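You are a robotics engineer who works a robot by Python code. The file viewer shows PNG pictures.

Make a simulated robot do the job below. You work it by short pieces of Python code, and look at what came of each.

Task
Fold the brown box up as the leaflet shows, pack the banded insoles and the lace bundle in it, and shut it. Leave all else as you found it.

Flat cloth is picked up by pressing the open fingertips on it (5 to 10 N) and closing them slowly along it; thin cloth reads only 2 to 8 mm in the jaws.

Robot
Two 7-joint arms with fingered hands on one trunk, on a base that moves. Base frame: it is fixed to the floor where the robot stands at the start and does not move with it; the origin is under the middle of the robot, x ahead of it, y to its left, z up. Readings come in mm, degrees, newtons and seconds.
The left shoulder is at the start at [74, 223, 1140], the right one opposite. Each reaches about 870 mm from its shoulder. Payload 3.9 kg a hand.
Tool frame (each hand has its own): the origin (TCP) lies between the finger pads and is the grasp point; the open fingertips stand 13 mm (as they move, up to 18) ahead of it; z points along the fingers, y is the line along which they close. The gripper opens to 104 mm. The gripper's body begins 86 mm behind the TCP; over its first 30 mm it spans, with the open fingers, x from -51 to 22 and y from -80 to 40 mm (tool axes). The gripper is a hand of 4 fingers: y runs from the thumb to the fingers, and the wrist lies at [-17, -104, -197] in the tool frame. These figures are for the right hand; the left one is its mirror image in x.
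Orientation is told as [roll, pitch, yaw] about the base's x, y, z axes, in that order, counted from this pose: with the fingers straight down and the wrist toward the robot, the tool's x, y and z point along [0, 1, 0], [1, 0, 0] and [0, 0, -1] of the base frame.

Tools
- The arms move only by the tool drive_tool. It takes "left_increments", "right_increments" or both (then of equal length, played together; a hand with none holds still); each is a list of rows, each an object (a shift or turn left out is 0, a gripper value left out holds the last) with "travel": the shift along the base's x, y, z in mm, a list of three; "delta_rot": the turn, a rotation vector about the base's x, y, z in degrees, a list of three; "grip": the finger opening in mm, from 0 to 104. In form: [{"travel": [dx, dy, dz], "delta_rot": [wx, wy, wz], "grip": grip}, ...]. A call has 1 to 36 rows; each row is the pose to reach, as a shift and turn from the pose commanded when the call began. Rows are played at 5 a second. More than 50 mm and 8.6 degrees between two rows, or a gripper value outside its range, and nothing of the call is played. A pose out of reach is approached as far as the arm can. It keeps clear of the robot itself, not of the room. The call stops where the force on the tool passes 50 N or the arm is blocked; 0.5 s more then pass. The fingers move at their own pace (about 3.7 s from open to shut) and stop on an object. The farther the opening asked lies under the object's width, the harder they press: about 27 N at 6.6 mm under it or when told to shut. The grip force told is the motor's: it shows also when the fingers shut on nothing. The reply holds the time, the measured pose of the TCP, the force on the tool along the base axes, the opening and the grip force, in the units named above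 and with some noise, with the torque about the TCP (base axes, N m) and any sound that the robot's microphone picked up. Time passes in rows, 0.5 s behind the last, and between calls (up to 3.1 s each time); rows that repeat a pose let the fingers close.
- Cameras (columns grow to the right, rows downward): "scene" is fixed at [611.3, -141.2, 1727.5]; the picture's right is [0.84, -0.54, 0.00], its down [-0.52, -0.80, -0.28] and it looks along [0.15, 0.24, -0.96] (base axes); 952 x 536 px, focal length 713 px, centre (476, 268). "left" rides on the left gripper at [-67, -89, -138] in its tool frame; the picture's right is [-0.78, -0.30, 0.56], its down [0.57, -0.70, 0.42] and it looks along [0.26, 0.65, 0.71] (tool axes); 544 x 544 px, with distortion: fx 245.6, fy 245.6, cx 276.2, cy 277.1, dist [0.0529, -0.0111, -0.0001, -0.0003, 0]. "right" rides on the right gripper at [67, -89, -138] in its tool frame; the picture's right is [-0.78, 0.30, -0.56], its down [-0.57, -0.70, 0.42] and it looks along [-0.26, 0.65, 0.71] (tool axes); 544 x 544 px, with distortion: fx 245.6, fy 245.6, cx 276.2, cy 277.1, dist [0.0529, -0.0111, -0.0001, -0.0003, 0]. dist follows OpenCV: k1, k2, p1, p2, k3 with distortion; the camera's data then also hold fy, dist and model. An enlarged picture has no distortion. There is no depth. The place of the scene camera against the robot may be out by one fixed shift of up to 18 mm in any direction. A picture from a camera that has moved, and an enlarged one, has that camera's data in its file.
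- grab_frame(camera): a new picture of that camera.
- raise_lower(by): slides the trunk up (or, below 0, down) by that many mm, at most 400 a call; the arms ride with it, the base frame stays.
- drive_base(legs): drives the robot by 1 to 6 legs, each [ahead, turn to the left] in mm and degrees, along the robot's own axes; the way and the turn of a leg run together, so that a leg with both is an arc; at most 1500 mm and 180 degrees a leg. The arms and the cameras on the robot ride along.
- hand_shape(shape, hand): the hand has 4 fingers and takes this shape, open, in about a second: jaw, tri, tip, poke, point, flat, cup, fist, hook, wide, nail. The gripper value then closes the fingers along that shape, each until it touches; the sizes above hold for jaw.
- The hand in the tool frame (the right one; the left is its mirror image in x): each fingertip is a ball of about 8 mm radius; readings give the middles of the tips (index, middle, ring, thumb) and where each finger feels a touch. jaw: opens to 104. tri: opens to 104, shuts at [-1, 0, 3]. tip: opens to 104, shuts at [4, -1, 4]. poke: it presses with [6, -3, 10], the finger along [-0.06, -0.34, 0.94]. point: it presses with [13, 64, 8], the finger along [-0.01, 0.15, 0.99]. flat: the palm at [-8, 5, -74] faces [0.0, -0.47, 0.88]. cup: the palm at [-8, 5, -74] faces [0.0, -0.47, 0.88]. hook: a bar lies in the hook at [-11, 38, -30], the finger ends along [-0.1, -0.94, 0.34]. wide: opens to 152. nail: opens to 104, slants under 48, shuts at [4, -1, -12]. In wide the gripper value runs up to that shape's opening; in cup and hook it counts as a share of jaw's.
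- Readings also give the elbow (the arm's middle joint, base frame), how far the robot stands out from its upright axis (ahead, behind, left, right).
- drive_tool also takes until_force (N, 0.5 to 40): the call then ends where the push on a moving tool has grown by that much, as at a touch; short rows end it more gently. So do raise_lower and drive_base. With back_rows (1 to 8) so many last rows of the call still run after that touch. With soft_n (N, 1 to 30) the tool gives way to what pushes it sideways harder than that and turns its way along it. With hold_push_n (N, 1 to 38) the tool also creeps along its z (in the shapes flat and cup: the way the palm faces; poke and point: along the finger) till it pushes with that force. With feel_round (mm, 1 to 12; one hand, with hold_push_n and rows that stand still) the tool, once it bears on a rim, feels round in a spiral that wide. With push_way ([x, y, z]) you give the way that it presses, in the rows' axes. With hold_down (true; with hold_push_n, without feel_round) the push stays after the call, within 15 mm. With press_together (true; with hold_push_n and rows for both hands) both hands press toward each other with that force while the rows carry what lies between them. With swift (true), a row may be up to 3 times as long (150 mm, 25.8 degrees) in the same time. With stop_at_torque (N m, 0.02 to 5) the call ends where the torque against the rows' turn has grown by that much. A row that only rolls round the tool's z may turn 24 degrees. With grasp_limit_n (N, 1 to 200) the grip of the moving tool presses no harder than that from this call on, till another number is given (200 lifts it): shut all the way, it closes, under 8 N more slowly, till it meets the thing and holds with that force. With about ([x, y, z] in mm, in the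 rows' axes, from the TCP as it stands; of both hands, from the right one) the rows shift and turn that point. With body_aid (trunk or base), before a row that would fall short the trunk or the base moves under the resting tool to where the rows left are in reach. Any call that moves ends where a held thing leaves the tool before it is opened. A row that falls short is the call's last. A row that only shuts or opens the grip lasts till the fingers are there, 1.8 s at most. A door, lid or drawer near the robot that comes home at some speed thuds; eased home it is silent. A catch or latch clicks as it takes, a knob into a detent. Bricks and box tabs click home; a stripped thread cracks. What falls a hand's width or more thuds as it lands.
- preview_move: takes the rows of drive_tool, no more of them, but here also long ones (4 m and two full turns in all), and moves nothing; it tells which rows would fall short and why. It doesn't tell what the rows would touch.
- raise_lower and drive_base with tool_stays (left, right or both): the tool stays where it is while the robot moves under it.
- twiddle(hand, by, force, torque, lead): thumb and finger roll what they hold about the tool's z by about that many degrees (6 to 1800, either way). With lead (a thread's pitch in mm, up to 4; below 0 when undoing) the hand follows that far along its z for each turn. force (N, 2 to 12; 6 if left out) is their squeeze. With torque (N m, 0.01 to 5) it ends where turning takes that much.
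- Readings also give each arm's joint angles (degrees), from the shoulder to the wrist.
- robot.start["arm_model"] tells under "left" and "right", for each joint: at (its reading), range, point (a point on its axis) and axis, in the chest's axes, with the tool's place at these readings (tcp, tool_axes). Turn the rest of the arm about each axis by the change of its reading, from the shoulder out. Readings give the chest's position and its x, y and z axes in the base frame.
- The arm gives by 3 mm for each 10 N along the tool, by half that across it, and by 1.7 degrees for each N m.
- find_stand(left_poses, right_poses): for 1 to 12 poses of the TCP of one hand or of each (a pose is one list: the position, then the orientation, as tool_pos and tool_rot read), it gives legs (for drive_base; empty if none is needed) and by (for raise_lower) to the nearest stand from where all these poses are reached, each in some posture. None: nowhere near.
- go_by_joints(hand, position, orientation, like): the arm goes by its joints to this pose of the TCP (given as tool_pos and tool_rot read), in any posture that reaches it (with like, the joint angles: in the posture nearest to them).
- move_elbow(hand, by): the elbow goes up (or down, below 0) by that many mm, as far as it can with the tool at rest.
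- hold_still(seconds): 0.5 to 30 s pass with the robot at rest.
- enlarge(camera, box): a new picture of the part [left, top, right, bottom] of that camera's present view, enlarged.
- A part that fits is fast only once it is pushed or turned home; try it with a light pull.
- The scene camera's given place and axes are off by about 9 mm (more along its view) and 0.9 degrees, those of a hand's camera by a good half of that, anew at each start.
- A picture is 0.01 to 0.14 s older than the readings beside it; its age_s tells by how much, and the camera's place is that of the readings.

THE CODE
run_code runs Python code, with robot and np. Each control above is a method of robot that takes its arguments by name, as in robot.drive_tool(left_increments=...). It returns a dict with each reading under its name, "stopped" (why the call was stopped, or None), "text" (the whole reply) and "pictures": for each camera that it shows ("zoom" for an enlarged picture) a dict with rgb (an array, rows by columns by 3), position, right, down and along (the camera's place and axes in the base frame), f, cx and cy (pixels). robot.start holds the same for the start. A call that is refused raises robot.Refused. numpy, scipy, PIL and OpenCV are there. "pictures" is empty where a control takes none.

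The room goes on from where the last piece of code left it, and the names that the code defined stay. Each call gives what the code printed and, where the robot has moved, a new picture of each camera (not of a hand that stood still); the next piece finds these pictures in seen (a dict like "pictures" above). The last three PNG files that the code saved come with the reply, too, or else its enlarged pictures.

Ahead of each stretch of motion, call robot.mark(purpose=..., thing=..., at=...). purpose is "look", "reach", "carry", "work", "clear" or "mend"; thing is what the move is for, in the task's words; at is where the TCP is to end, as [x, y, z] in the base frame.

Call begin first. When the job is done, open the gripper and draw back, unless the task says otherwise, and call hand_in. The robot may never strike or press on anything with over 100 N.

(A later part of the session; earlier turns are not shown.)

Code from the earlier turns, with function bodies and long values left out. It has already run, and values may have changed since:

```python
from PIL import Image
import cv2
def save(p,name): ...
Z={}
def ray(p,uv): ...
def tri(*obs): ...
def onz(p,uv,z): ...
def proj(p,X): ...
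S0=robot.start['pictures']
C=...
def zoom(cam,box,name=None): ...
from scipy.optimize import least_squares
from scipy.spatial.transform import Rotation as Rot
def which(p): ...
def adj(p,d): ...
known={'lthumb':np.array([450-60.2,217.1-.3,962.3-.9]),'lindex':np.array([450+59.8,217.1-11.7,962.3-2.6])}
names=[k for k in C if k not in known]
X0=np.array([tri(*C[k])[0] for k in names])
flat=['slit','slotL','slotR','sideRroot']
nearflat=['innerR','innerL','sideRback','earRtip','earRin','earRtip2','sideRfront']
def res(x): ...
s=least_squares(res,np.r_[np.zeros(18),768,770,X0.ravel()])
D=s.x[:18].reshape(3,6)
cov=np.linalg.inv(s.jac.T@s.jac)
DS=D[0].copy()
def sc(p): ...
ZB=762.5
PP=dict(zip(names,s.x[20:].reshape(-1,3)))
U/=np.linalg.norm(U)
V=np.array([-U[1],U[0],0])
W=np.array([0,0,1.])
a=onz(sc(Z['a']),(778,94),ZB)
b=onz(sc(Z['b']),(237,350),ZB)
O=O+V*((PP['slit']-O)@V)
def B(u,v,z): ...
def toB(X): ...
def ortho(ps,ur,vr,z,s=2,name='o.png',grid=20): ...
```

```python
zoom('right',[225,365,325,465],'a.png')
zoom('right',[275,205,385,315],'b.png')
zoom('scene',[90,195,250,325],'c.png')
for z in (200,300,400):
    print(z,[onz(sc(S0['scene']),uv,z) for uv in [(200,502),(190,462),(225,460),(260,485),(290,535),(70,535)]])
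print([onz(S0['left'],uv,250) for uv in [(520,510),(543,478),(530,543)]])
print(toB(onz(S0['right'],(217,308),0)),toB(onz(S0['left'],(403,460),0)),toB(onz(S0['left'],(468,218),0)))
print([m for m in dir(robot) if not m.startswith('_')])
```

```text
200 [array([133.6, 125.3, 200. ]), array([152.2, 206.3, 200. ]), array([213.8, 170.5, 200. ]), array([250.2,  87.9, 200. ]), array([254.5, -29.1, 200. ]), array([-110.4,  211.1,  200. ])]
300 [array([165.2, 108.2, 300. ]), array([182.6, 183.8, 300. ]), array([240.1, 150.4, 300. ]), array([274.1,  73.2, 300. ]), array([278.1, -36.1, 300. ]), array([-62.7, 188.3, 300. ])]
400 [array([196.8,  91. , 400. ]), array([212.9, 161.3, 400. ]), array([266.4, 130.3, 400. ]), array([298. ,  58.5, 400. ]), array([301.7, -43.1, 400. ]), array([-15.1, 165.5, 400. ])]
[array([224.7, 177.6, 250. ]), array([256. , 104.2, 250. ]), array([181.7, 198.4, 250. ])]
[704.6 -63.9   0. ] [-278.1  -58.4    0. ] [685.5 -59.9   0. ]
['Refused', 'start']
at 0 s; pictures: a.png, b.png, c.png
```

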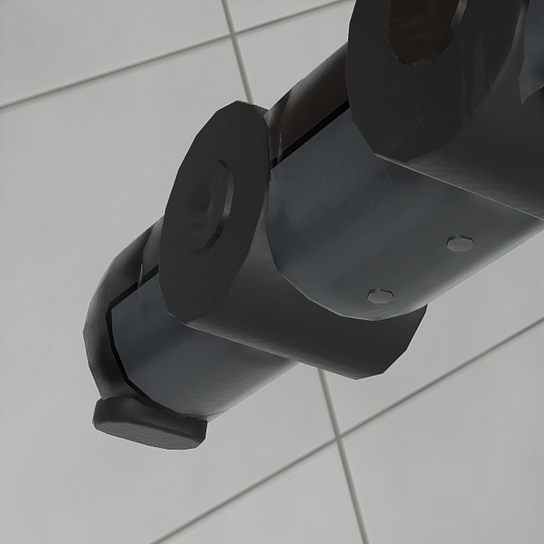

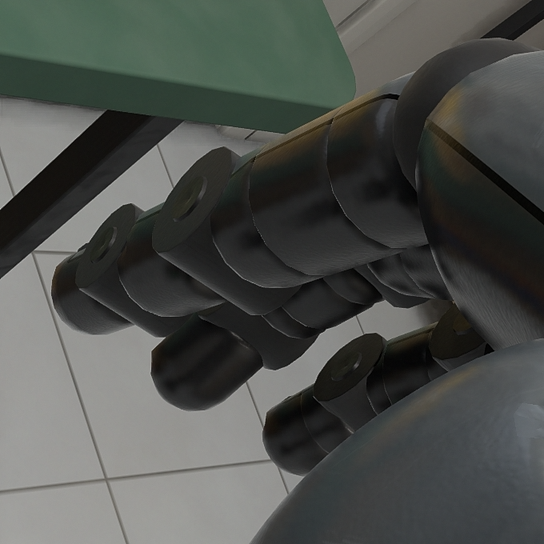

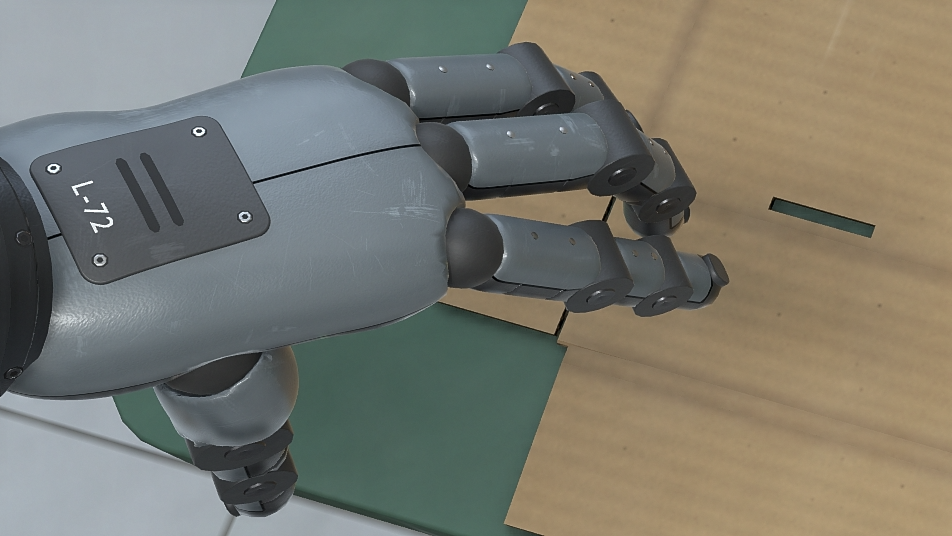

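```python
AM=robot.start['arm_model']
R0=np.array([[0,1,0],[1,0,0],[0,0,-1.]]).T
def rpy2R(r): return Rot.from_euler('xyz',r,degrees=True).as_matrix()@R0
def R2rpy(R): return Rot.from_matrix(R@R0.T).as_euler('xyz',degrees=True)
def rv(a,deg): a=np.array(a,float); return Rot.from_rotvec(a/np.linalg.norm(a)*np.radians(deg)).as_matrix()
def fk(h,q):
    m=AM[h];R=np.eye(3);t=np.zeros(3);pts=[]
    for i in range(7):
        p=np.array(m['point'][i]);pts.append(R@p+t)
        a=np.array(m['axis'][i]);a=a/np.linalg.norm(a);th=np.radians(q[i]-m['at'][i])
        K=np.array([[0,-a[2],a[1]],[a[2],0,-a[0]],[-a[1],a[0],0]]);Ri=np.eye(3)+np.sin(th)*K+(1-np.cos(th))*K@K
        t=R@(p-Ri@p)+t;R=R@Ri
    return R@np.array(m['tcp'])+t,R@np.array(m['tool_axes']).T,np.array(pts)
def ik(h,P,R,chest,head,q0=None):
    Rc=rv([0,0,1],head);p=Rc.T@(P-chest);Rt=Rc.T@R;rg=np.array(AM[h]['range'])
    q0=np.array([20,25,-10,100,0,-40,0.]) if q0 is None else np.clip(q0,rg[:,0]+2.1,rg[:,1]-2.1)
    def f(q):
        a,b,_=fk(h,q);return np.r_[a-p,200*Rot.from_matrix(b@Rt.T).as_rotvec(),0.01*(q-q0)]
    s=least_squares(f,q0,bounds=(rg[:,0]+2,rg[:,1]-2),max_nfev=60)
    pts=fk(h,s.x)[2]@Rc.T+chest
    return s.x,np.linalg.norm(s.fun[:6]),pts
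HEAD=np.degrees(np.arctan2(V[1],V[0]))
def ori(yaw=0,pitch=0,roll=0):
    "yaw from the box's v axis; pitch>0 tips the fingers toward the thumb side (wrist rises)"
    return rpy2R([roll,pitch,yaw+np.degrees(np.arctan2(V[1],V[0]))])
for vr,zc in [(-520,1140),(-520,1240),(-480,1240)]:
    ch=B(0,vr,zc);print(vr,zc)
    for nm,P,o in [('scoop',(200,60,762),(90,0)),('scoop-20',(200,60,762),(90,-20)),('scoop-40',(200,60,762),(90,-40)),('hold',(-100,60,770),(30,0)),('front',(60,-130,762),(0,0)),('front-30',(60,-130,762),(0,-30)),('lid',(150,260,762),(90,0)),('lidback',(0,380,762),(0,0)),('idx',(200,60,762),(-90,0)),('insole',(480,30,790),(0,0)),('lace',(325,20,780),(80,0))]:
        q,e,pts=ik('right',B(*P),ori(*o),ch,HEAD);print(nm,q,round(e,1),toB(pts[3]),toB(pts[5]))
```

```text
-520 1140
scoop [ 29.3  24.9  -9.6  81.   65.6 -94.3 -69.7] 0.0 [ 324.5 -273.7  927.3] [304.5  76.8 958.5]
scoop-20 [ 29.5  28.8  -6.   70.7  87.4 -90.9 -80.5] 0.0 [ 343.7 -274.5  936.9] [365.4  76.8 910.9]
scoop-40 [  35.4   19.6   15.    50.    86.4 -103.3  -94.2] 0.0 [ 305.5 -247.6  940.8] [406.3  76.7 845.4]
hold [ 26.8  -7.2 -35.   81.6   0.9 -69.6  15.8] 0.0 [ 157.6 -303.6  894.3] [-33.2 -22.1 966.5]
front [-19.7   4.7 -44.9 125.7 -30.6 -77.3  34.3] 0.0 [ 222.9 -531.   860.2] [  76.8 -234.5  958.5]
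front-30 [-27.6  21.9 -49.5 118.8 -69.4 -46.8  75.5] 0.0 [ 301.9 -576.9  888.5] [  76.8 -318.7  879.9]
lid [ 69.6  18.6 -42.2  20.7  91.1 -64.8 -87.7] 62.0 [ 230.3 -151.8 1072.3] [244.4 186.5 973. ]
lidback [  80.3    1.7 -133.    20.6   88.2  -19.1   71.2] 95.9 [ 143.9 -164.3 1064.3] [ 53.2 158.7 954.9]
idx [  28.8   -9.3   -7.5   70.3  -39.6 -107.9  100. ] 0.0 [ 158.  -290.5  901.8] [ 95.5  43.2 958.5]
insole [  3.2  37.1  10.9  98.4  39.1 -69.4  -2.8] 0.0 [ 401.4 -404.5  915. ] [496.8 -74.5 986.5]
lace [ 18.4  38.5  -0.7  89.1  74.9 -94.  -67.9] 0.0 [ 395.7 -330.3  936.8] [430.8  18.4 976.5]
-520 1240
scoop [ 30.3  22.8 -15.5  64.6  65.8 -82.5 -80.9] 0.0 [ 311.  -269.3 1024.7] [304.5  76.7 958.5]
scoop-20 [  36.5   16.8    6.2   43.8   69.7  -91.1 -100.6] 0.0 [ 286.4 -242.  1039.1] [365.4  76.7 910.9]
scoop-40 [  43.9   21.7    4.8   20.5   89.7  -93.3 -116. ] 21.8 [ 300.9 -214.8 1074.5] [398.2  52.1 865.1]
hold [ 25.1  -7.2 -37.6  66.6  -0.5 -53.4  18.1] 0.0 [ 158.2 -311.3  990.1] [-33.2 -22.1 966.5]
front [-23.4   4.2 -41.2 110.4 -32.9 -59.6  39.3] 0.0 [ 220.  -548.   965.2] [  76.8 -234.5  958.5]
front-30 [-16.1  28.1 -55.8 100.  -75.4 -50.1 100.4] 0.0 [ 335.2 -519.7  980.5] [  76.8 -318.7  879.9]
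lid [ 62.3  15.9 -44.7  20.7  91.1 -53.7 -91.7] 86.8 [ 227.5 -166.5 1132.3] [237.3 155.  987.2]
lidback [  72.7    0.2 -144.7   19.    76.8  -12.7   91.5] 129.7 [ 152.9 -178.5 1124.8] [ 62.9 131.1 981.8]
idx [ 28.2  -6.6 -11.7  55.3 -33.  -96.3 111.6] 0.0 [ 170.  -291.   998.7] [ 95.5  43.2 958.5]
insole [  3.1  32.    6.8  86.   36.5 -56.4  -8.4] 0.0 [ 378.8 -404.6  998.8] [496.8 -74.5 986.5]
lace [ 18.6  34.1  -5.8  75.2  71.3 -84.8 -79. ] 0.0 [ 375.2 -326.7 1023. ] [430.8  18.4 976.5]
-480 1240
scoop [ 21.6  27.  -17.6  78.3  67.6 -81.8 -75.9] 0.0 [ 336.8 -270.6 1009. ] [304.5  76.8 958.5]
scoop-20 [ 23.8  25.3  -7.8  63.9  84.9 -85.9 -92.2] 0.0 [ 331.6 -259.3 1013.1] [365.4  76.7 910.9]
scoop-40 [  41.6   21.5    7.4   20.7   88.2  -98.2 -117.3] 1.9 [ 303.8 -183.2 1065.5] [405.6  74.7 847.3]
hold [ 16.2  -8.2 -38.4  75.4  -6.2 -56.3  16.8] 0.0 [ 158.5 -311.3  973.1] [-33.2 -22.1 966.5]
front [-30.7   6.2 -44.  114.2 -37.4 -57.3  41.2] 0.0 [ 224.4 -544.9  980.1] [  76.8 -234.5  958.5]
front-30 [-17.8  32.1 -60.7 102.5 -78.  -54.9 104.1] 0.0 [ 351.6 -490.1  991.1] [  76.8 -318.7  879.9]
lid [ 61.5  16.  -43.4  20.7  91.1 -58.5 -92.3] 60.5 [ 229.8 -128.  1129.2] [242.3 191.8 980.7]
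lidback [  72.6   -1.  -145.    19.7   81.1  -14.2   87.7] 97.7 [ 147.7 -140.7 1123.3] [ 54.6 165.1 974.1]
idx [ 18.7  -9.4 -11.2  66.4 -39.5 -97.9 108.2] 0.0 [ 162.9 -293.7  978.7] [ 95.5  43.2 958.5]
insole [ -4.6  31.7   8.9  94.   37.  -56.9  -8.1] 0.0 [ 379.5 -404.9  995.3] [496.8 -74.5 986.5]
lace [ 10.1  38.7  -7.   86.2  75.3 -82.3 -75.7] 0.0 [ 398.3 -329.9 1021.6] [430.8  18.4 976.5]
at 0 s; pictures: none, as the robot has not moved
```

```python
T=B(15,-505,0);a=np.degrees(np.arctan2(T[1],T[0]));d=np.linalg.norm(T[:2]);print(T,a,d,HEAD)
robot.mark(purpose='reach',thing='brown box',at=[float(x) for x in B(262,13,897)])
last=robot.drive_base(legs=[[0,float(a)],[float(d),0],[0,float(HEAD-a)]])
print(last['text'])
```

```text
[ 209.  -116.3    0. ] -29.08150888982978 239.19909513024228 40.66315496129758
clock: 6.3
left_tool_pos: [409.3, 340.0, 961.9]
left_tool_rot: [0.1, 0.0, 40.4]
left_ft_force: [0.5, -0.9, 1.2]
left_ft_torque: [-0.01, -0.02, 0.0]
left_finger_gap: 104.1
left_grasp_force: 0.1
left_shape: jaw
left_fingertips: [[-11.7, 59.8, 2.6], [11.4, 60.2, 4.1], [35.3, 59.6, 1.0], [-0.3, -60.2, 0.9]]
left_joint angles: [11.1, 15.1, -9.1, 143.7, 8.4, -115.2, 21.4]
left_elbow: [139.6, 205.1, 873.0]
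right_tool_pos: [764.2, 30.9, 897.6]
right_tool_rot: [0.0, 0.0, 40.4]
right_ft_force: [-0.8, 0.4, 0.0]
right_ft_torque: [-0.01, 0.01, 0.0]
right_finger_gap: 103.6
right_grasp_force: 0.0
right_shape: jaw
right_fingertips: [[11.9, 59.1, 2.5], [-11.1, 60.4, 3.5], [-34.6, 60.3, -0.3], [0.3, -59.4, 1.3]]
right_joint angles: [9.0, 21.6, -7.5, 128.8, 13.8, -97.0, 21.2]
right_elbow: [532.6, -267.7, 878.4]
trunk travel left (down, up): [-592.0, 348.0]
robot x, y, heading: [206.8, -115.9, 40.4]
stands out: [596.0, 235.0, 353.0, 390.0]
chest position: [208.2, -117.6, 1138.2]
chest axes: [[0.762, 0.6476, -0.0001], [-0.6476, 0.762, 0.0002], [0.0002, -0.0001, 1.0]]
at 6 s; pictures: scene, right, left
```

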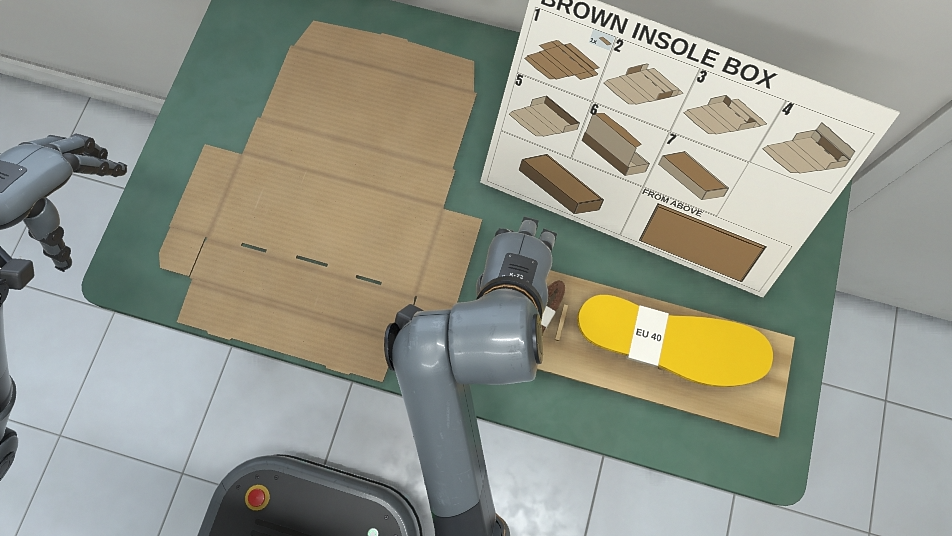

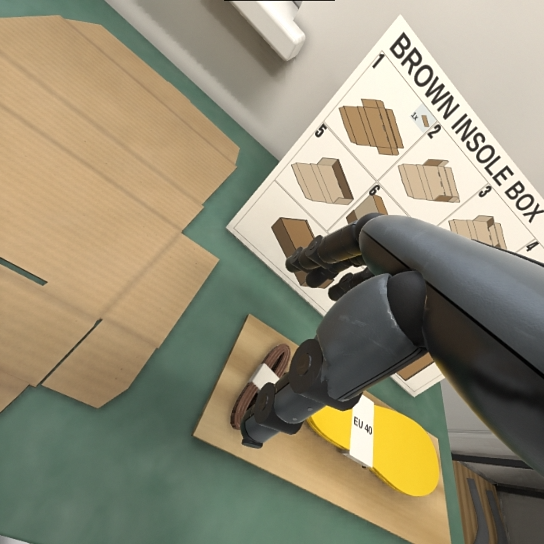

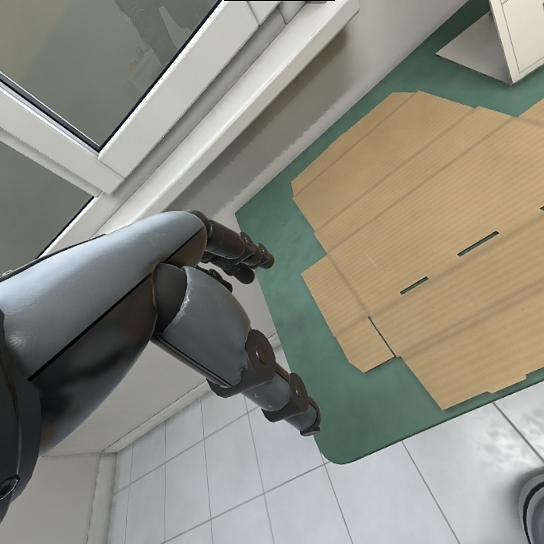

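```python
S1=dict(seen)
Z['l5']=zoom('left',[280,190,544,430],'a.png')
Z['r5']=zoom('right',[0,170,270,440],'b.png')
Z['r6']=zoom('right',[185,290,465,530],'c.png')
Z['s3']=zoom('scene',[140,120,340,345])
Z['l6']=zoom('left',[280,20,544,280])
Z['r7']=zoom('right',[210,0,544,300])
```

```text
at 6 s; pictures: a.png, b.png, c.png
```

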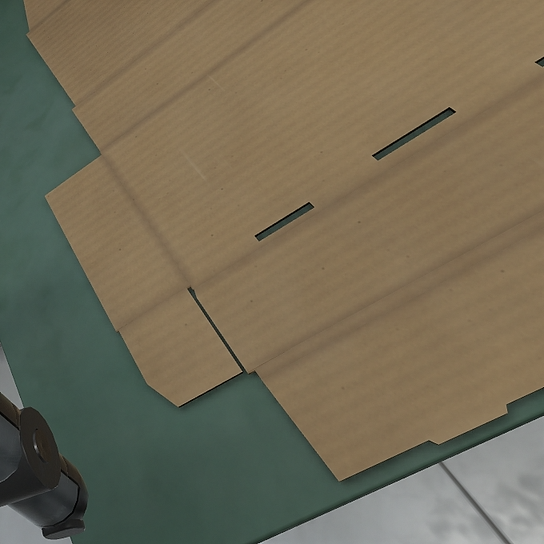

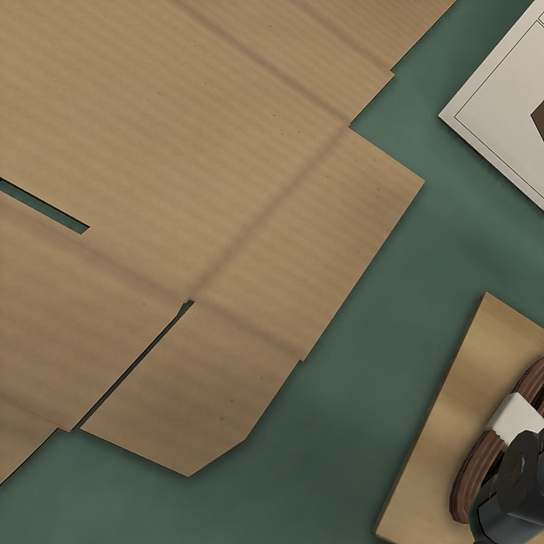

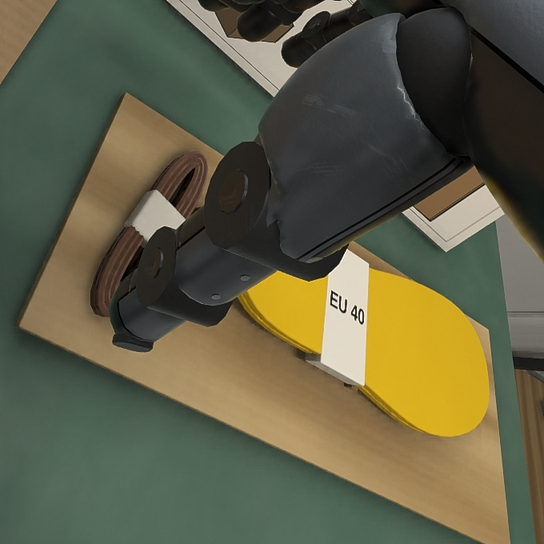

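```python
for k,p in Z.items(): p['cam']={'l':1,'r':2}.get(k[0],0)
C['innerL'].append((Z['l5'],(339,481)))
C['sideLback']=[(Z['s2'],(374,24)),(Z['l5'],(45.5,196))]
C['sideLroot']=[(Z['s2'],(468,48)),(Z['l5'],(101,154))]
C['slotL'].append((Z['l5'],(257,238)))
C['sideRback'].append((Z['r5'],(425,181)))
C['sideRroot'].append((Z['r5'],(349,126)))
C['earRtip'].append((Z['r5'],(188,477)))
C['earRtip2'].append((Z['r5'],(246,439)))
C['earRin'].append((Z['r5'],(80,428)))
C['sideRfront'].append((Z['r5'],(304,362)))
C['slotR'].append((Z['r5'],(86,231)))
C['trayBL'].append((Z['r5'],(486,292)))
C['trayFL'].append((Z['r6'],(19,326)))
C['bandFR'].append((Z['r6'],(364,387)))
C['bandFL'].append((Z['r6'],(321,361)))
def adj(p,d):
    q=dict(p);A=np.array([p['right'],p['down'],p['along']]).T
    A2=A@Rot.from_rotvec(np.radians(d[3:6])).as_matrix()
    q['position']=p['position']+A@d[:3]
    q['right'],q['down'],q['along']=A2.T
    return q
names=[k for k in C if k not in known]
X0=np.array([tri(*C[k])[0] for k in names])
flat=['slit','slotL','slotR','sideRroot','sideLroot']; nearflat=['innerR','innerL','sideRback','earRtip','earRin','earRtip2','sideRfront','sideLback']
def res(x):
    D=x[:18].reshape(3,6);zb,zt=x[18:20];X=x[20:].reshape(-1,3);r=[]
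    for k,P in list(zip(names,X))+list(known.items()):
        for p,uv in C[k]:
            r+=list((proj(adj(p,D[p['cam']]),P)[0]-uv)/(4 if k in known else 1.2))
        if k in flat: r.append((P[2]-zb)/0.3)
        if k in nearflat: r.append((P[2]-zb)/2)
        if k.startswith('tray'): r.append((P[2]-zt)/.3)
    r+=list(D[0,:3]/9)+list(D[0,3:]/.6)+list(D[1:,:3].ravel()/3)+list(D[1:,3:].ravel()/.35)
    return np.array(r)
s=least_squares(res,np.r_[np.zeros(18),763,768,X0.ravel()])
D=s.x[:18].reshape(3,6);print(np.round(D,2).tolist(),s.x[18:20],s.cost)
PP=dict(zip(names,s.x[20:].reshape(-1,3)))
for k in PP: print(k,toB(PP[k]))
cov=np.linalg.inv(s.jac.T@s.jac);print(np.sqrt(np.diag(cov))[:26])
```

```text
[[-3.55, -3.34, 12.25, -0.12, 0.66, 0.23], [-0.15, 1.25, -2.64, 0.04, -0.01, 0.03], [0.09, -0.39, 1.34, -0.16, -0.35, 0.12]] [762.7 767.4] 11.394373893785803
innerR [ 146.1 -124.1  762.6]
innerL [-147.3 -123.9  762.2]
sideRback [211.3 133.9 763.3]
sideRroot [153.6 134.7 762.6]
earRtip [199.1 -59.8 763.4]
slit [154.3  -0.1 762.6]
slotL [-103.2    4.1  762.7]
slotR [102.9   4.4 762.7]
trayFL [279.9 -50.9 767.4]
trayBL [280.2  85.8 767.4]
trayFR [665.  -50.2 767.4]
bandFL [450.1  -7.6 790.6]
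bandFR [489.3  -7.5 789.1]
bandBL [449.5  64.8 790.8]
earRin [155.7 -59.7 762.7]
earRtip2 [209.1 -39.3 762.6]
sideRfront [211.3   0.4 762.1]
sideLback [-210.5  133.3  762.7]
sideLroot [-153.4  134.4  762.7]
[3.8 3.8 4.4 0.2 0.2 0.2 1.6 1.5 1.5 0.2 0.2 0.2 2.  1.5 1.8 0.1 0.2 0.1 2.2 2.2 1.7 1.4 2.4 0.8 0.8 2.6]
at 6 s; pictures: none, as the robot has not moved
```

```python
from scipy.interpolate import PchipInterpolator
CI={'scene':0,'left':1,'right':2}
def cal(p,cam): return adj(p,D[CI[cam]])
def sc(p): return cal(p,'scene')
def zoom(cam,box,name=None):
    p=robot.enlarge(camera=cam,box=[int(b) for b in box])['pictures']['zoom']
    if name: save(p,name)
    return cal(p,cam)
def frame(cam,name=None):
    p=robot.grab_frame(camera=cam)['pictures'][cam]
    if name: save(p,name)
    return cal(p,cam)
CMD={};GR={'left':104,'right':104}
def sync(h): CMD[h]=(np.array(last[h+'_tool_pos'],float),rpy2R(last[h+'_tool_rot']))
sync('left');sync('right')
def Fb(F): return np.array([np.dot(F,U),np.dot(F,V),F[2]])
def tips(h,r=None):
    r=r or last;P=np.array(r[h+'_tool_pos']);R=rpy2R(r[h+'_tool_rot'])
    return np.array([toB(P+R@np.array(t)) for t in r[h+'_fingertips']])
STD=set(robot.start.keys())
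def rep(hs=('left','right')):
    print('t',last['clock'],'stopped:',last['stopped'],{k:v for k,v in last.items() if k not in STD})
    for h in hs:
        o=np.array(last[h+'_tool_rot'])-[0,0,np.degrees(np.arctan2(V[1],V[0]))]
        print(' ',h,'tcp',toB(last[h+'_tool_pos']),'rpy',o,'F',Fb(last[h+'_ft_force']),'gap',last[h+'_finger_gap'],last[h+'_grasp_force'],'q',last[h+'_joint angles'])
        print('    tips',*tips(h))
def mkrows(h,poses):
    P0,R0_=CMD[h];rows=[]
    for P,R,g in poses:
        row={'travel':[float(x) for x in P-P0],'delta_rot':[float(x) for x in np.degrees(Rot.from_matrix(R@R0_.T).as_rotvec())]}
        if g is not None: row['grip']=float(g)
        rows.append(row)
    return rows
def path(h,wps,step=35,rstep=6.5,n=None,ease=True,start=None):
    "smooth path through waypoints (P,R,grip) in the base frame"
    P0,Ra=start[:2] if start else CMD[h];Ps=[P0];Rs=[Ra];gs=[start[2] if start else GR[h]]
    for P,R,g in wps: Ps.append(np.array(P,float));Rs.append(Rs[-1] if R is None else R);gs.append(gs[-1] if g is None else g)
    t=[0]
    for i in range(1,len(Ps)): t.append(t[-1]+max(np.linalg.norm(Ps[i]-Ps[i-1])/step,np.degrees(Rot.from_matrix(Rs[i]@Rs[i-1].T).magnitude())/rstep,abs(gs[i]-gs[i-1])/7,0.3))
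    Y=np.array([np.r_[P,Rot.from_matrix(R@Ra.T).as_rotvec(),g] for P,R,g in zip(Ps,Rs,gs)]);f=PchipInterpolator(t,Y)
    m=n or max(1,int(np.ceil(t[-1]*(1.1 if ease else 1))))
    while True:
        x=np.arange(0,m+1)/m
        if ease: x=x-0.3*np.sin(2*np.pi*x)/(2*np.pi)
        y=f(np.clip(x*t[-1],0,t[-1]));out=[(a[:3],Rot.from_rotvec(a[3:6]).as_matrix()@Ra,float(np.clip(a[6],0,152))) for a in y]
        ok=all(np.linalg.norm(b[0]-a[0])<49 and np.degrees(Rot.from_matrix(b[1]@a[1].T).magnitude())<8.3 for a,b in zip(out,out[1:]))
        if ok: return out[1:]
        m+=1
def play(left=None,right=None,preview=False,quiet=False,**kw):
    global last
    d={h:list(p) for h,p in (('left',left),('right',right)) if p}
    n=max(len(p) for p in d.values())
    for h in d: d[h]+=[d[h][-1]]*(n-len(d[h]))
    args={}
    for h,p in d.items():
        if all(g is None or abs(g-GR[h])<1e-6 for _,_,g in p): p=[(a,b,None) for a,b,_ in p]
        args[h+'_increments']=mkrows(h,p)
    if preview: print(robot.preview_move(**args)['text']);return
    last=robot.drive_tool(**args,**kw)
    for h,p in d.items():
        if last['stopped'] or 'hold_push_n' in kw or 'soft_n' in kw or np.linalg.norm(np.array(last[h+'_tool_pos'])-p[-1][0])>12: sync(h)
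        else: CMD[h]=p[-1][:2]
        if p[-1][2] is not None: GR[h]=p[-1][2]
    if not quiet: rep()
def go(left=None,right=None,step=35,rstep=6.5,**kw):
    d={h:w for h,w in (('left',left),('right',right)) if w}
    n=max(len(path(h,w,step,rstep)) for h,w in d.items())
    play(**{h:path(h,w,step,rstep,n) for h,w in d.items()},**kw)
def shape(h,s):
    global last
    last=robot.hand_shape(shape=s,hand=h);GR[h]=152 if s=='wide' else 104
    print(h,s,last[h+'_fingertips'],last[h+'_finger_gap'])
def mark(p,t,P): robot.mark(purpose=p,thing=t,at=[round(float(x),1) for x in P])
wl=[(B(-30,70,800),ori(-30),30)];wr=[(B(195,60,790),ori(90,-5),40)]
go(wl,wr,preview=True)
```

```text
every row is in reach
left fingertips at the last pose, as now bent (base frame): [[677.0, 292.0, 798.0], [674.0, 314.0, 796.0], [669.0, 338.0, 800.0], [558.0, 282.0, 799.0]]
right fingertips at the last pose, as now bent (base frame): [[707.0, 152.0, 792.0], [724.0, 168.0, 791.0], [742.0, 183.0, 795.0], [793.0, 70.0, 784.0]]
at 6 s; pictures: scene
```

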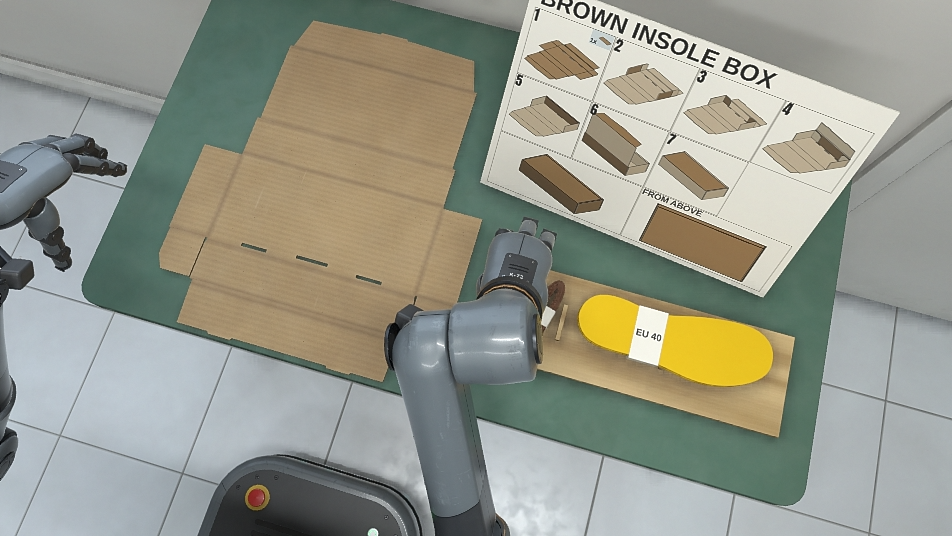

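```python
mark('reach','right side wall of the brown box',B(195,60,790))
shape('right','nail');shape('left','nail')
wl=[(B(-50,70,790),ori(-50),30)];wr=[(B(195,60,790),ori(90,-5),40)]
go(wl,wr)
print(last['left_fingertips'],last['right_fingertips'])
```

```text
right nail [[12.2, 58.6, 3.0], [-10.2, -3.2, -43.2], [-29.7, -8.1, -49.7], [0.3, -59.4, 1.3]] 98.0
left nail [[-11.6, 58.7, 2.7], [10.5, -3.4, -44.4], [30.0, -6.2, -50.2], [-0.3, -60.2, 0.9]] 98.1
t 11.8 stopped: None {"left joints allow a turn about the tool's z of": [170.0, -70.0], "right joints allow a turn about the tool's z of": [150.0, -130.0]}
  left tcp [-50.1  70.9 791. ] rpy [ -0.3   0.  -50.1] F [ 0.7 -0.5  0.5] gap 28.6 0.1 q [21.2, 14.9, -22.0, 101.6, 34.1, -78.1, -15.5]
    tips [-29.1  77.4 803.1] [-60.   77.3 836.9] [-76.1  89.5 846. ] [-67.1  55.  804.2]
  right tcp [194.6  59.9 789.4] rpy [ 0.1 -5.3 90.2] F [-0.1  0.3  0.5] gap 40.7 0.1 q [27.8, 28.6, -11.4, 87.7, 74.5, -92.6, -65.0]
    tips [168.9  49.6 803.8] [202.   71.3 834.6] [206.2  89.3 842. ] [225.1  59.1 799.5]
[[-8.6, 20.3, -12.1], [11.0, -3.5, -46.0], [30.6, -8.0, -55.2], [-1.4, -23.3, -13.2]] [[10.2, 27.0, -11.9], [-11.3, -3.2, -45.7], [-29.2, -6.8, -53.5], [1.0, -29.4, -12.9]]
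at 12 s; pictures: scene, right, left
```

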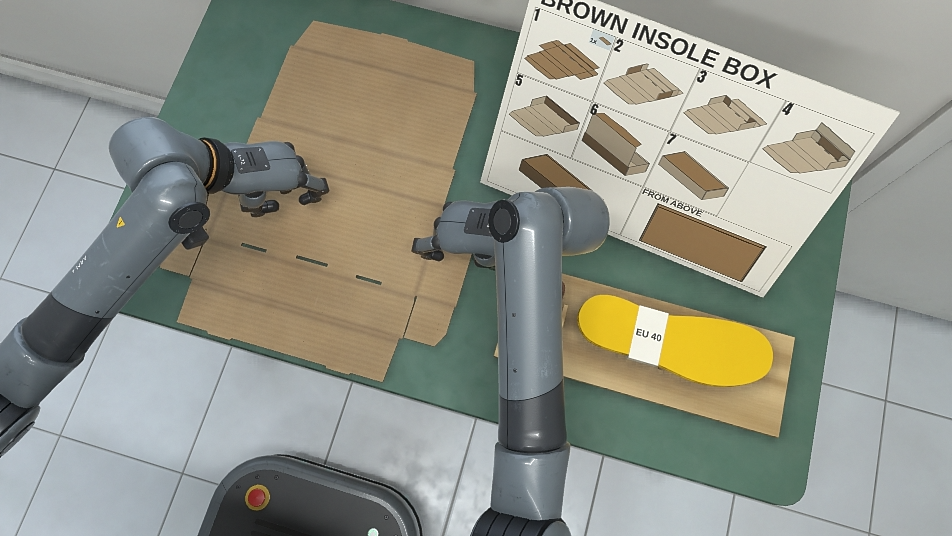

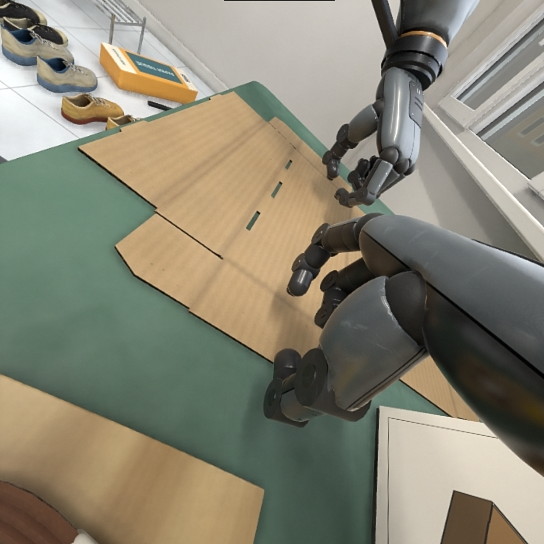

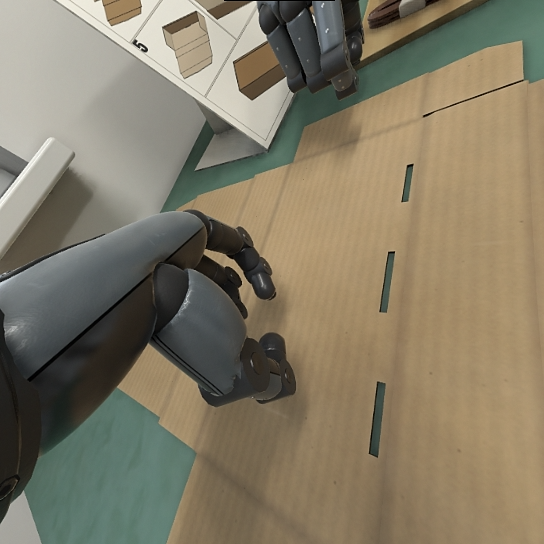

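```python
STD|=set(last.keys())
n1=zoom('right',[310,130,400,220],'a.png')
n2=zoom('right',[290,0,510,220],'b.png')
n3=zoom('left',[255,0,375,120],'c.png')
for t in tips('left'): print(proj(n1,B(*t)),proj(n2,B(*t)))
print(toB(n1['position']))
```

```text
[[161.9 385.9]] [[118.8 468.5]]
[[287.3 215.3]] [[171.3 397. ]]
[[358.9 196.3]] [[201.3 389.1]]
[[108.6 248.7]] [[ 96.4 411. ]]
[294.1  -6.4 919. ]
at 12 s; pictures: a.png, b.png, c.png
```

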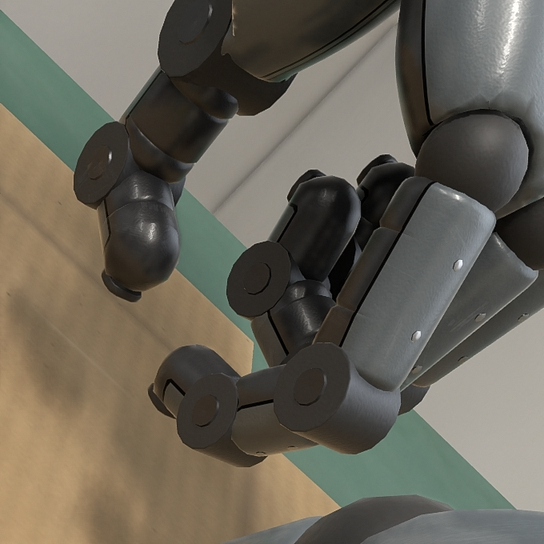

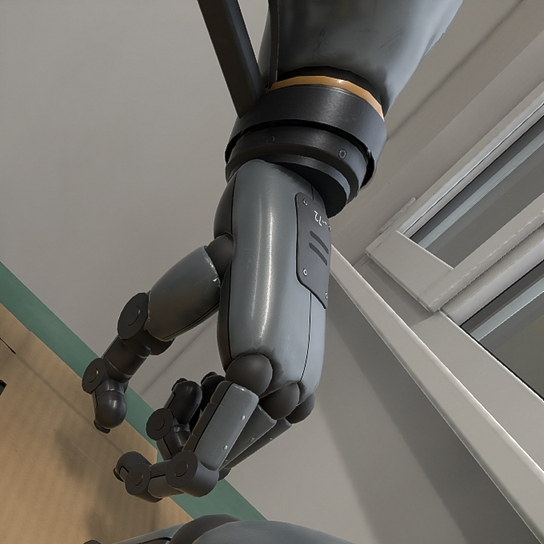

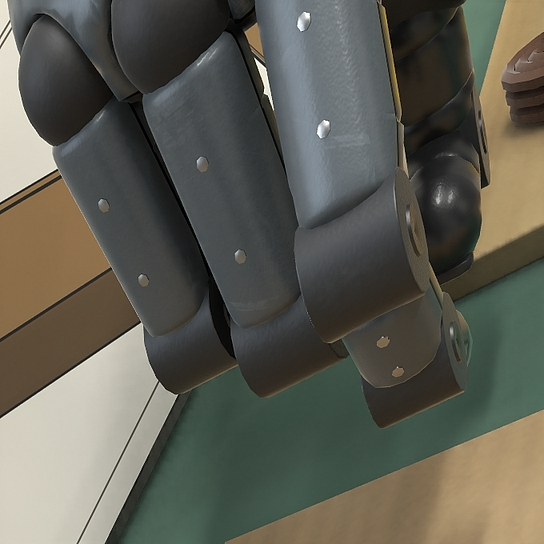

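```python
mark('work','hold the brown box floor down',B(-50,70,758))
play(left=[(B(-50,70,z),ori(-50),None) for z in (785,780,775,770,766,763.5,762,760.5,759,757.5,756,754.5,753)],until_force=6)
```

```text
t 15.0 stopped: stopped in row 13 (left hand): the force on the tool changed by as much as was asked; the commanded pose now lies on the row's line, as far along as the tool got {'left_touch': [[-12.1, 17.0, -3.7], None, None, None], 'stopped in row 13 (left hand)': "the force on the tool changed by as much as was asked; the commanded pose now lies on the row's line, as far along as the tool got"}
  left tcp [-48.8  71.2 758.3] rpy [ -0.3  -0.1 -50. ] F [-0.2 -0.2  2. ] gap 29.5 0.1 q [19.7, 14.5, -23.2, 98.1, 33.5, -73.5, -17.3]
    tips [-27.4  78.2 771.1] [-58.7  77.5 804.2] [-73.1  90.  812.4] [-67.1  55.8 771.7]
  right tcp [195.2  59.  790.1] rpy [ 0.1 -5.3 90.1] F [ 0.4  0.  -0.1] gap 40.7 0.1 q [27.9, 28.6, -11.3, 87.7, 74.5, -92.7, -64.9]
    tips [169.4  48.8 804.5] [202.6  70.4 835.3] [206.8  88.4 842.7] [225.6  58.1 800.2]
at 15 s; pictures: scene, left
```

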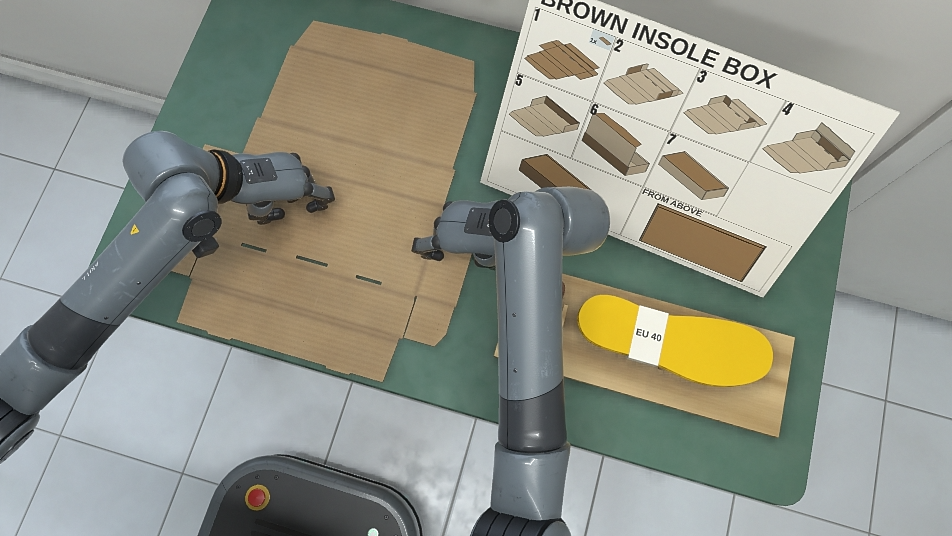

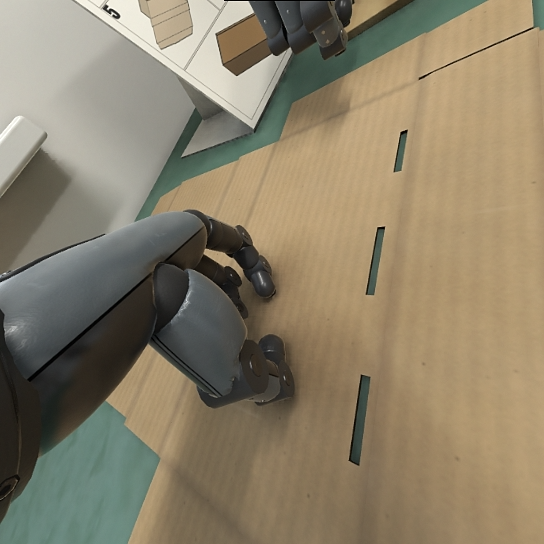

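```python
def rep(hs=('left','right')):
    print('t',last['clock'],'stopped:',last['stopped'],{k:v for k,v in last.items() if k not in STD and 'touch' not in k and 'stopped' not in k})
    for h in hs:
        o=np.array(last[h+'_tool_rot'])-[0,0,np.degrees(np.arctan2(V[1],V[0]))]
        print(' ',h,'tcp',toB(last[h+'_tool_pos']),'rpy',o,'F',Fb(last[h+'_ft_force']),'gap',last[h+'_finger_gap'],last[h+'_grasp_force'],'q',np.round(last[h+'_joint angles']).astype(int))
        print('    tips',*tips(h))
        if last.get(h+'_touch'):
            P=np.array(last[h+'_tool_pos']);R=rpy2R(last[h+'_tool_rot'])
            print('    touch',*[None if t is None else toB(P+R@np.array(t)) for t in last[h+'_touch']])
def hold(h,f,n=4): play(**{h:[CMD[h]+(None,)]*n},hold_push_n=f,hold_down=True)
hold('left',10)
mark('reach','right side wall of the brown box',B(192,60,757))
play(right=[(B(u,60,z),ori(90,-5),None) for u,z in ((194,785),(193,780),(192,775),(192,770),(192,766),(192,763),(192,761),(192,759.5),(192,758),(192,756.5),(192,755),(192,753.5))],until_force=3)
```

```text
t 16.0 stopped: None {'left_mean force': [-0.68, 0.01, 6.71], 'left_still pressing with': 10, 'right_mean force': [-0.04, 0.05, 0.05]}
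  left tcp [-49.   71.9 757.3] rpy [ -0.1  -0.3 -50. ] F [-1.2 -0.5  9.5] gap 30.6 0.0 q [ 20  15 -23  98  34 -73 -18]
    tips [-27.6  78.8 770.1] [-59.   77.9 803.3] [-73.4  90.3 811.5] [-66.7  56.9 770.9]
    touch [-27.8  74.3 762.8] None None [-63.   55.7 762. ]
  right tcp [195.2  58.4 790.5] rpy [ 0.1 -5.3 90.1] F [ 0.3 -0.5  0.4] gap 40.7 0.0 q [ 28  29 -11  88  74 -93 -65]
    tips [169.4  48.2 804.9] [202.5  69.8 835.7] [206.8  87.7 843.1] [225.6  57.5 800.6]
t 19.0 stopped: stopped in row 12 (right hand): the force on the tool changed by as much as was asked; the commanded pose now lies on the row's line, as far along as the tool got {'left_still pressing with': 10}
  left tcp [-49.   72.  757.8] rpy [ -0.1  -0.3 -50. ] F [-1.   1.3  9.6] gap 31.1 0.0 q [ 20  15 -23  98  34 -73 -18]
    tips [-26.5  79.4 769.9] [-59.   78.1 803.8] [-73.4  90.5 812. ] [-67.   55.9 770.7]
    touch [-27.5  74.2 761.7] None None [-62.2  55.2 763.5]
  right tcp [191.4  58.6 758.3] rpy [ 0.1 -5.2 90.1] F [-0.  -0.8 -0.6] gap 40.5 0.1 q [ 27  27 -13  84  73 -90 -68]
    tips [165.6  48.4 772.6] [198.7  70.  803.5] [202.9  87.9 810.9] [221.8  57.7 768.5]
at 19 s; pictures: scene, right
```

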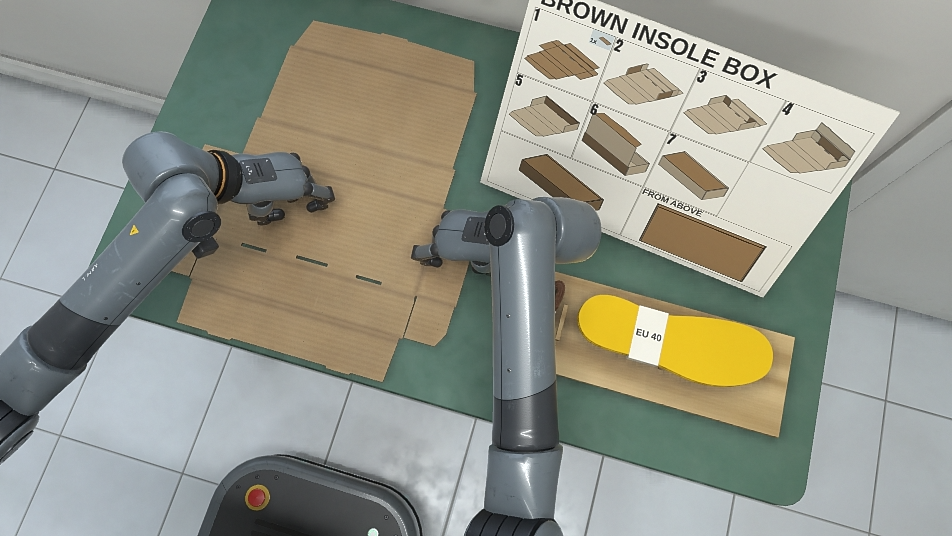

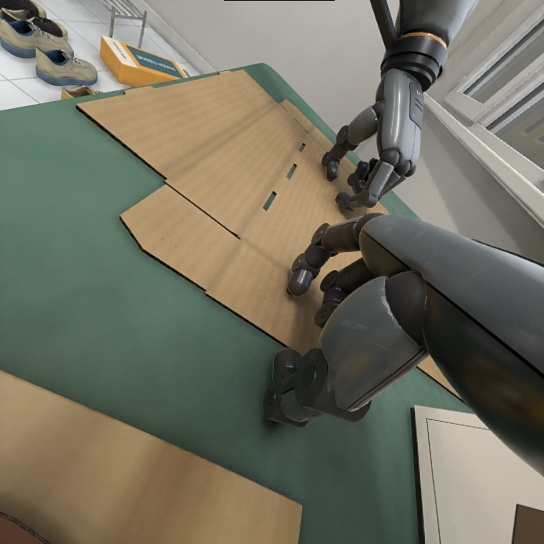

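```python
mark('work','fold the right side wall up',B(178,59,757.5))
P,R=CMD['right']
play(right=[(P-U*d-W*0.8,R,None) for d in (0.5,1.5,3,4.5,6,7.5,9,10.5,12)],hold_push_n=3,until_force=7)
zoom('right',[215,260,345,390],'a.png');zoom('left',[260,0,380,120],'b.png');
```

```text
t 21.3 stopped: None {'left_still pressing with': 10}
  left tcp [-48.4  71.3 758.6] rpy [ -0.1  -0.3 -50. ] F [-1.6  0.9 10.2] gap 31.2 0.1 q [ 20  14 -23  98  34 -73 -18]
    tips [-25.8  78.7 770.7] [-58.4  77.4 804.6] [-72.8  89.8 812.8] [-66.7  55.7 770.8]
    touch [-27.2  71.9 762.8] None None [-60.4  55.  762.4]
  right tcp [182.2  59.3 758.3] rpy [ 0.  -4.9 90. ] F [4.7 0.6 4.8] gap 40.9 0.1 q [ 27  27 -14  85  72 -89 -67]
    tips [156.3  49.  772.5] [189.3  70.6 803.6] [193.5  88.5 811. ] [213.1  59.7 768.8]
    touch None None None [209.2  60.5 759.7]
at 21 s; pictures: scene, right, a.png, b.png
```

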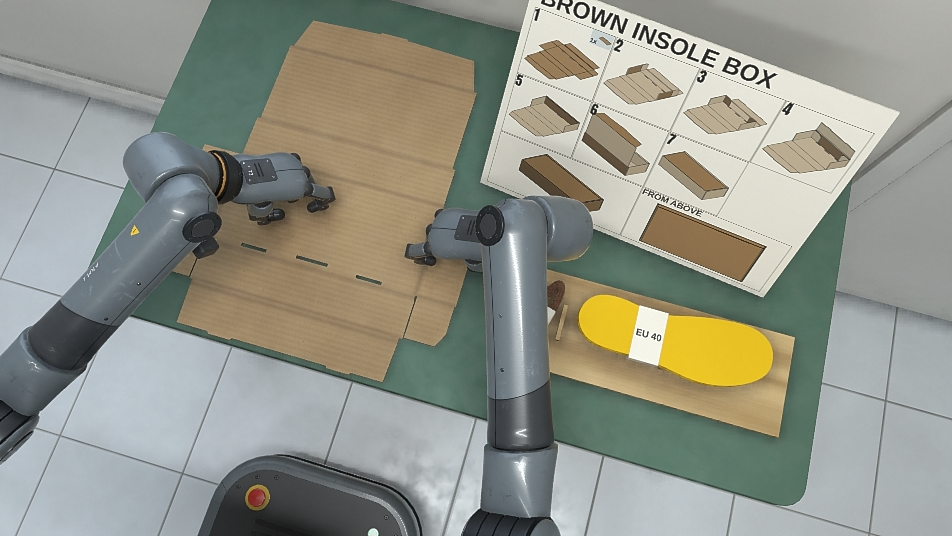

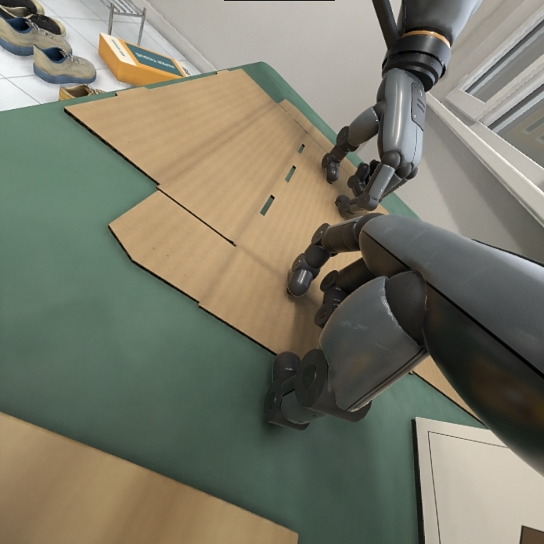

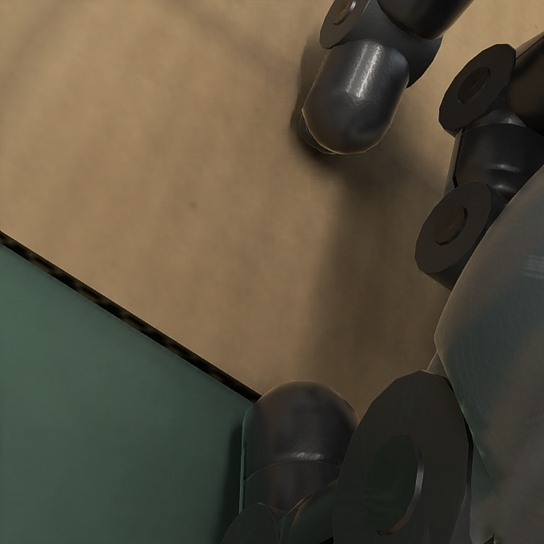

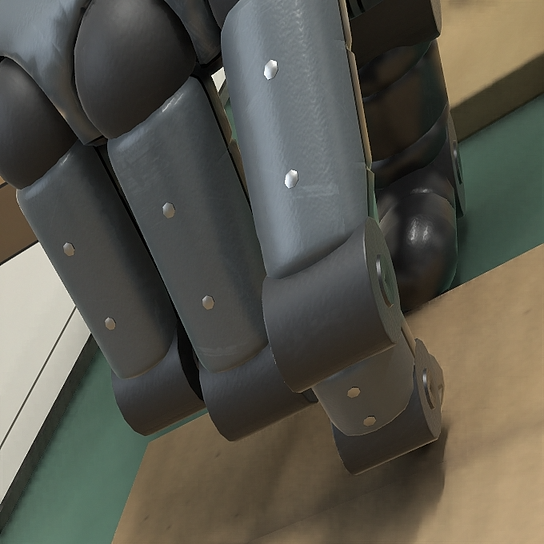

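```python
z1=zoom('scene',[340,200,500,390],'a.png');z2=zoom('right',[90,170,260,340],'b.png');z3=zoom('right',[315,150,375,220],'c.png')
for k in ['earRtip','earRtip2','sideRfront','earRin','slit']: print(k,proj(z1,PP[k]),proj(z2,PP[k]))
```

```text
earRtip [[516.9 413.2]] [[ 10.5 180.5]]
earRtip2 [[549.2 378.6]] [[ 87.8 298.2]]
sideRfront [[576.9 302.9]] [[300.3 445.4]]
earRin [[430.6 388.6]] [[178.6  68.6]]
slit [[464.7 272.1]] [[431.7 246.1]]
at 21 s; pictures: a.png, b.png, c.png
```

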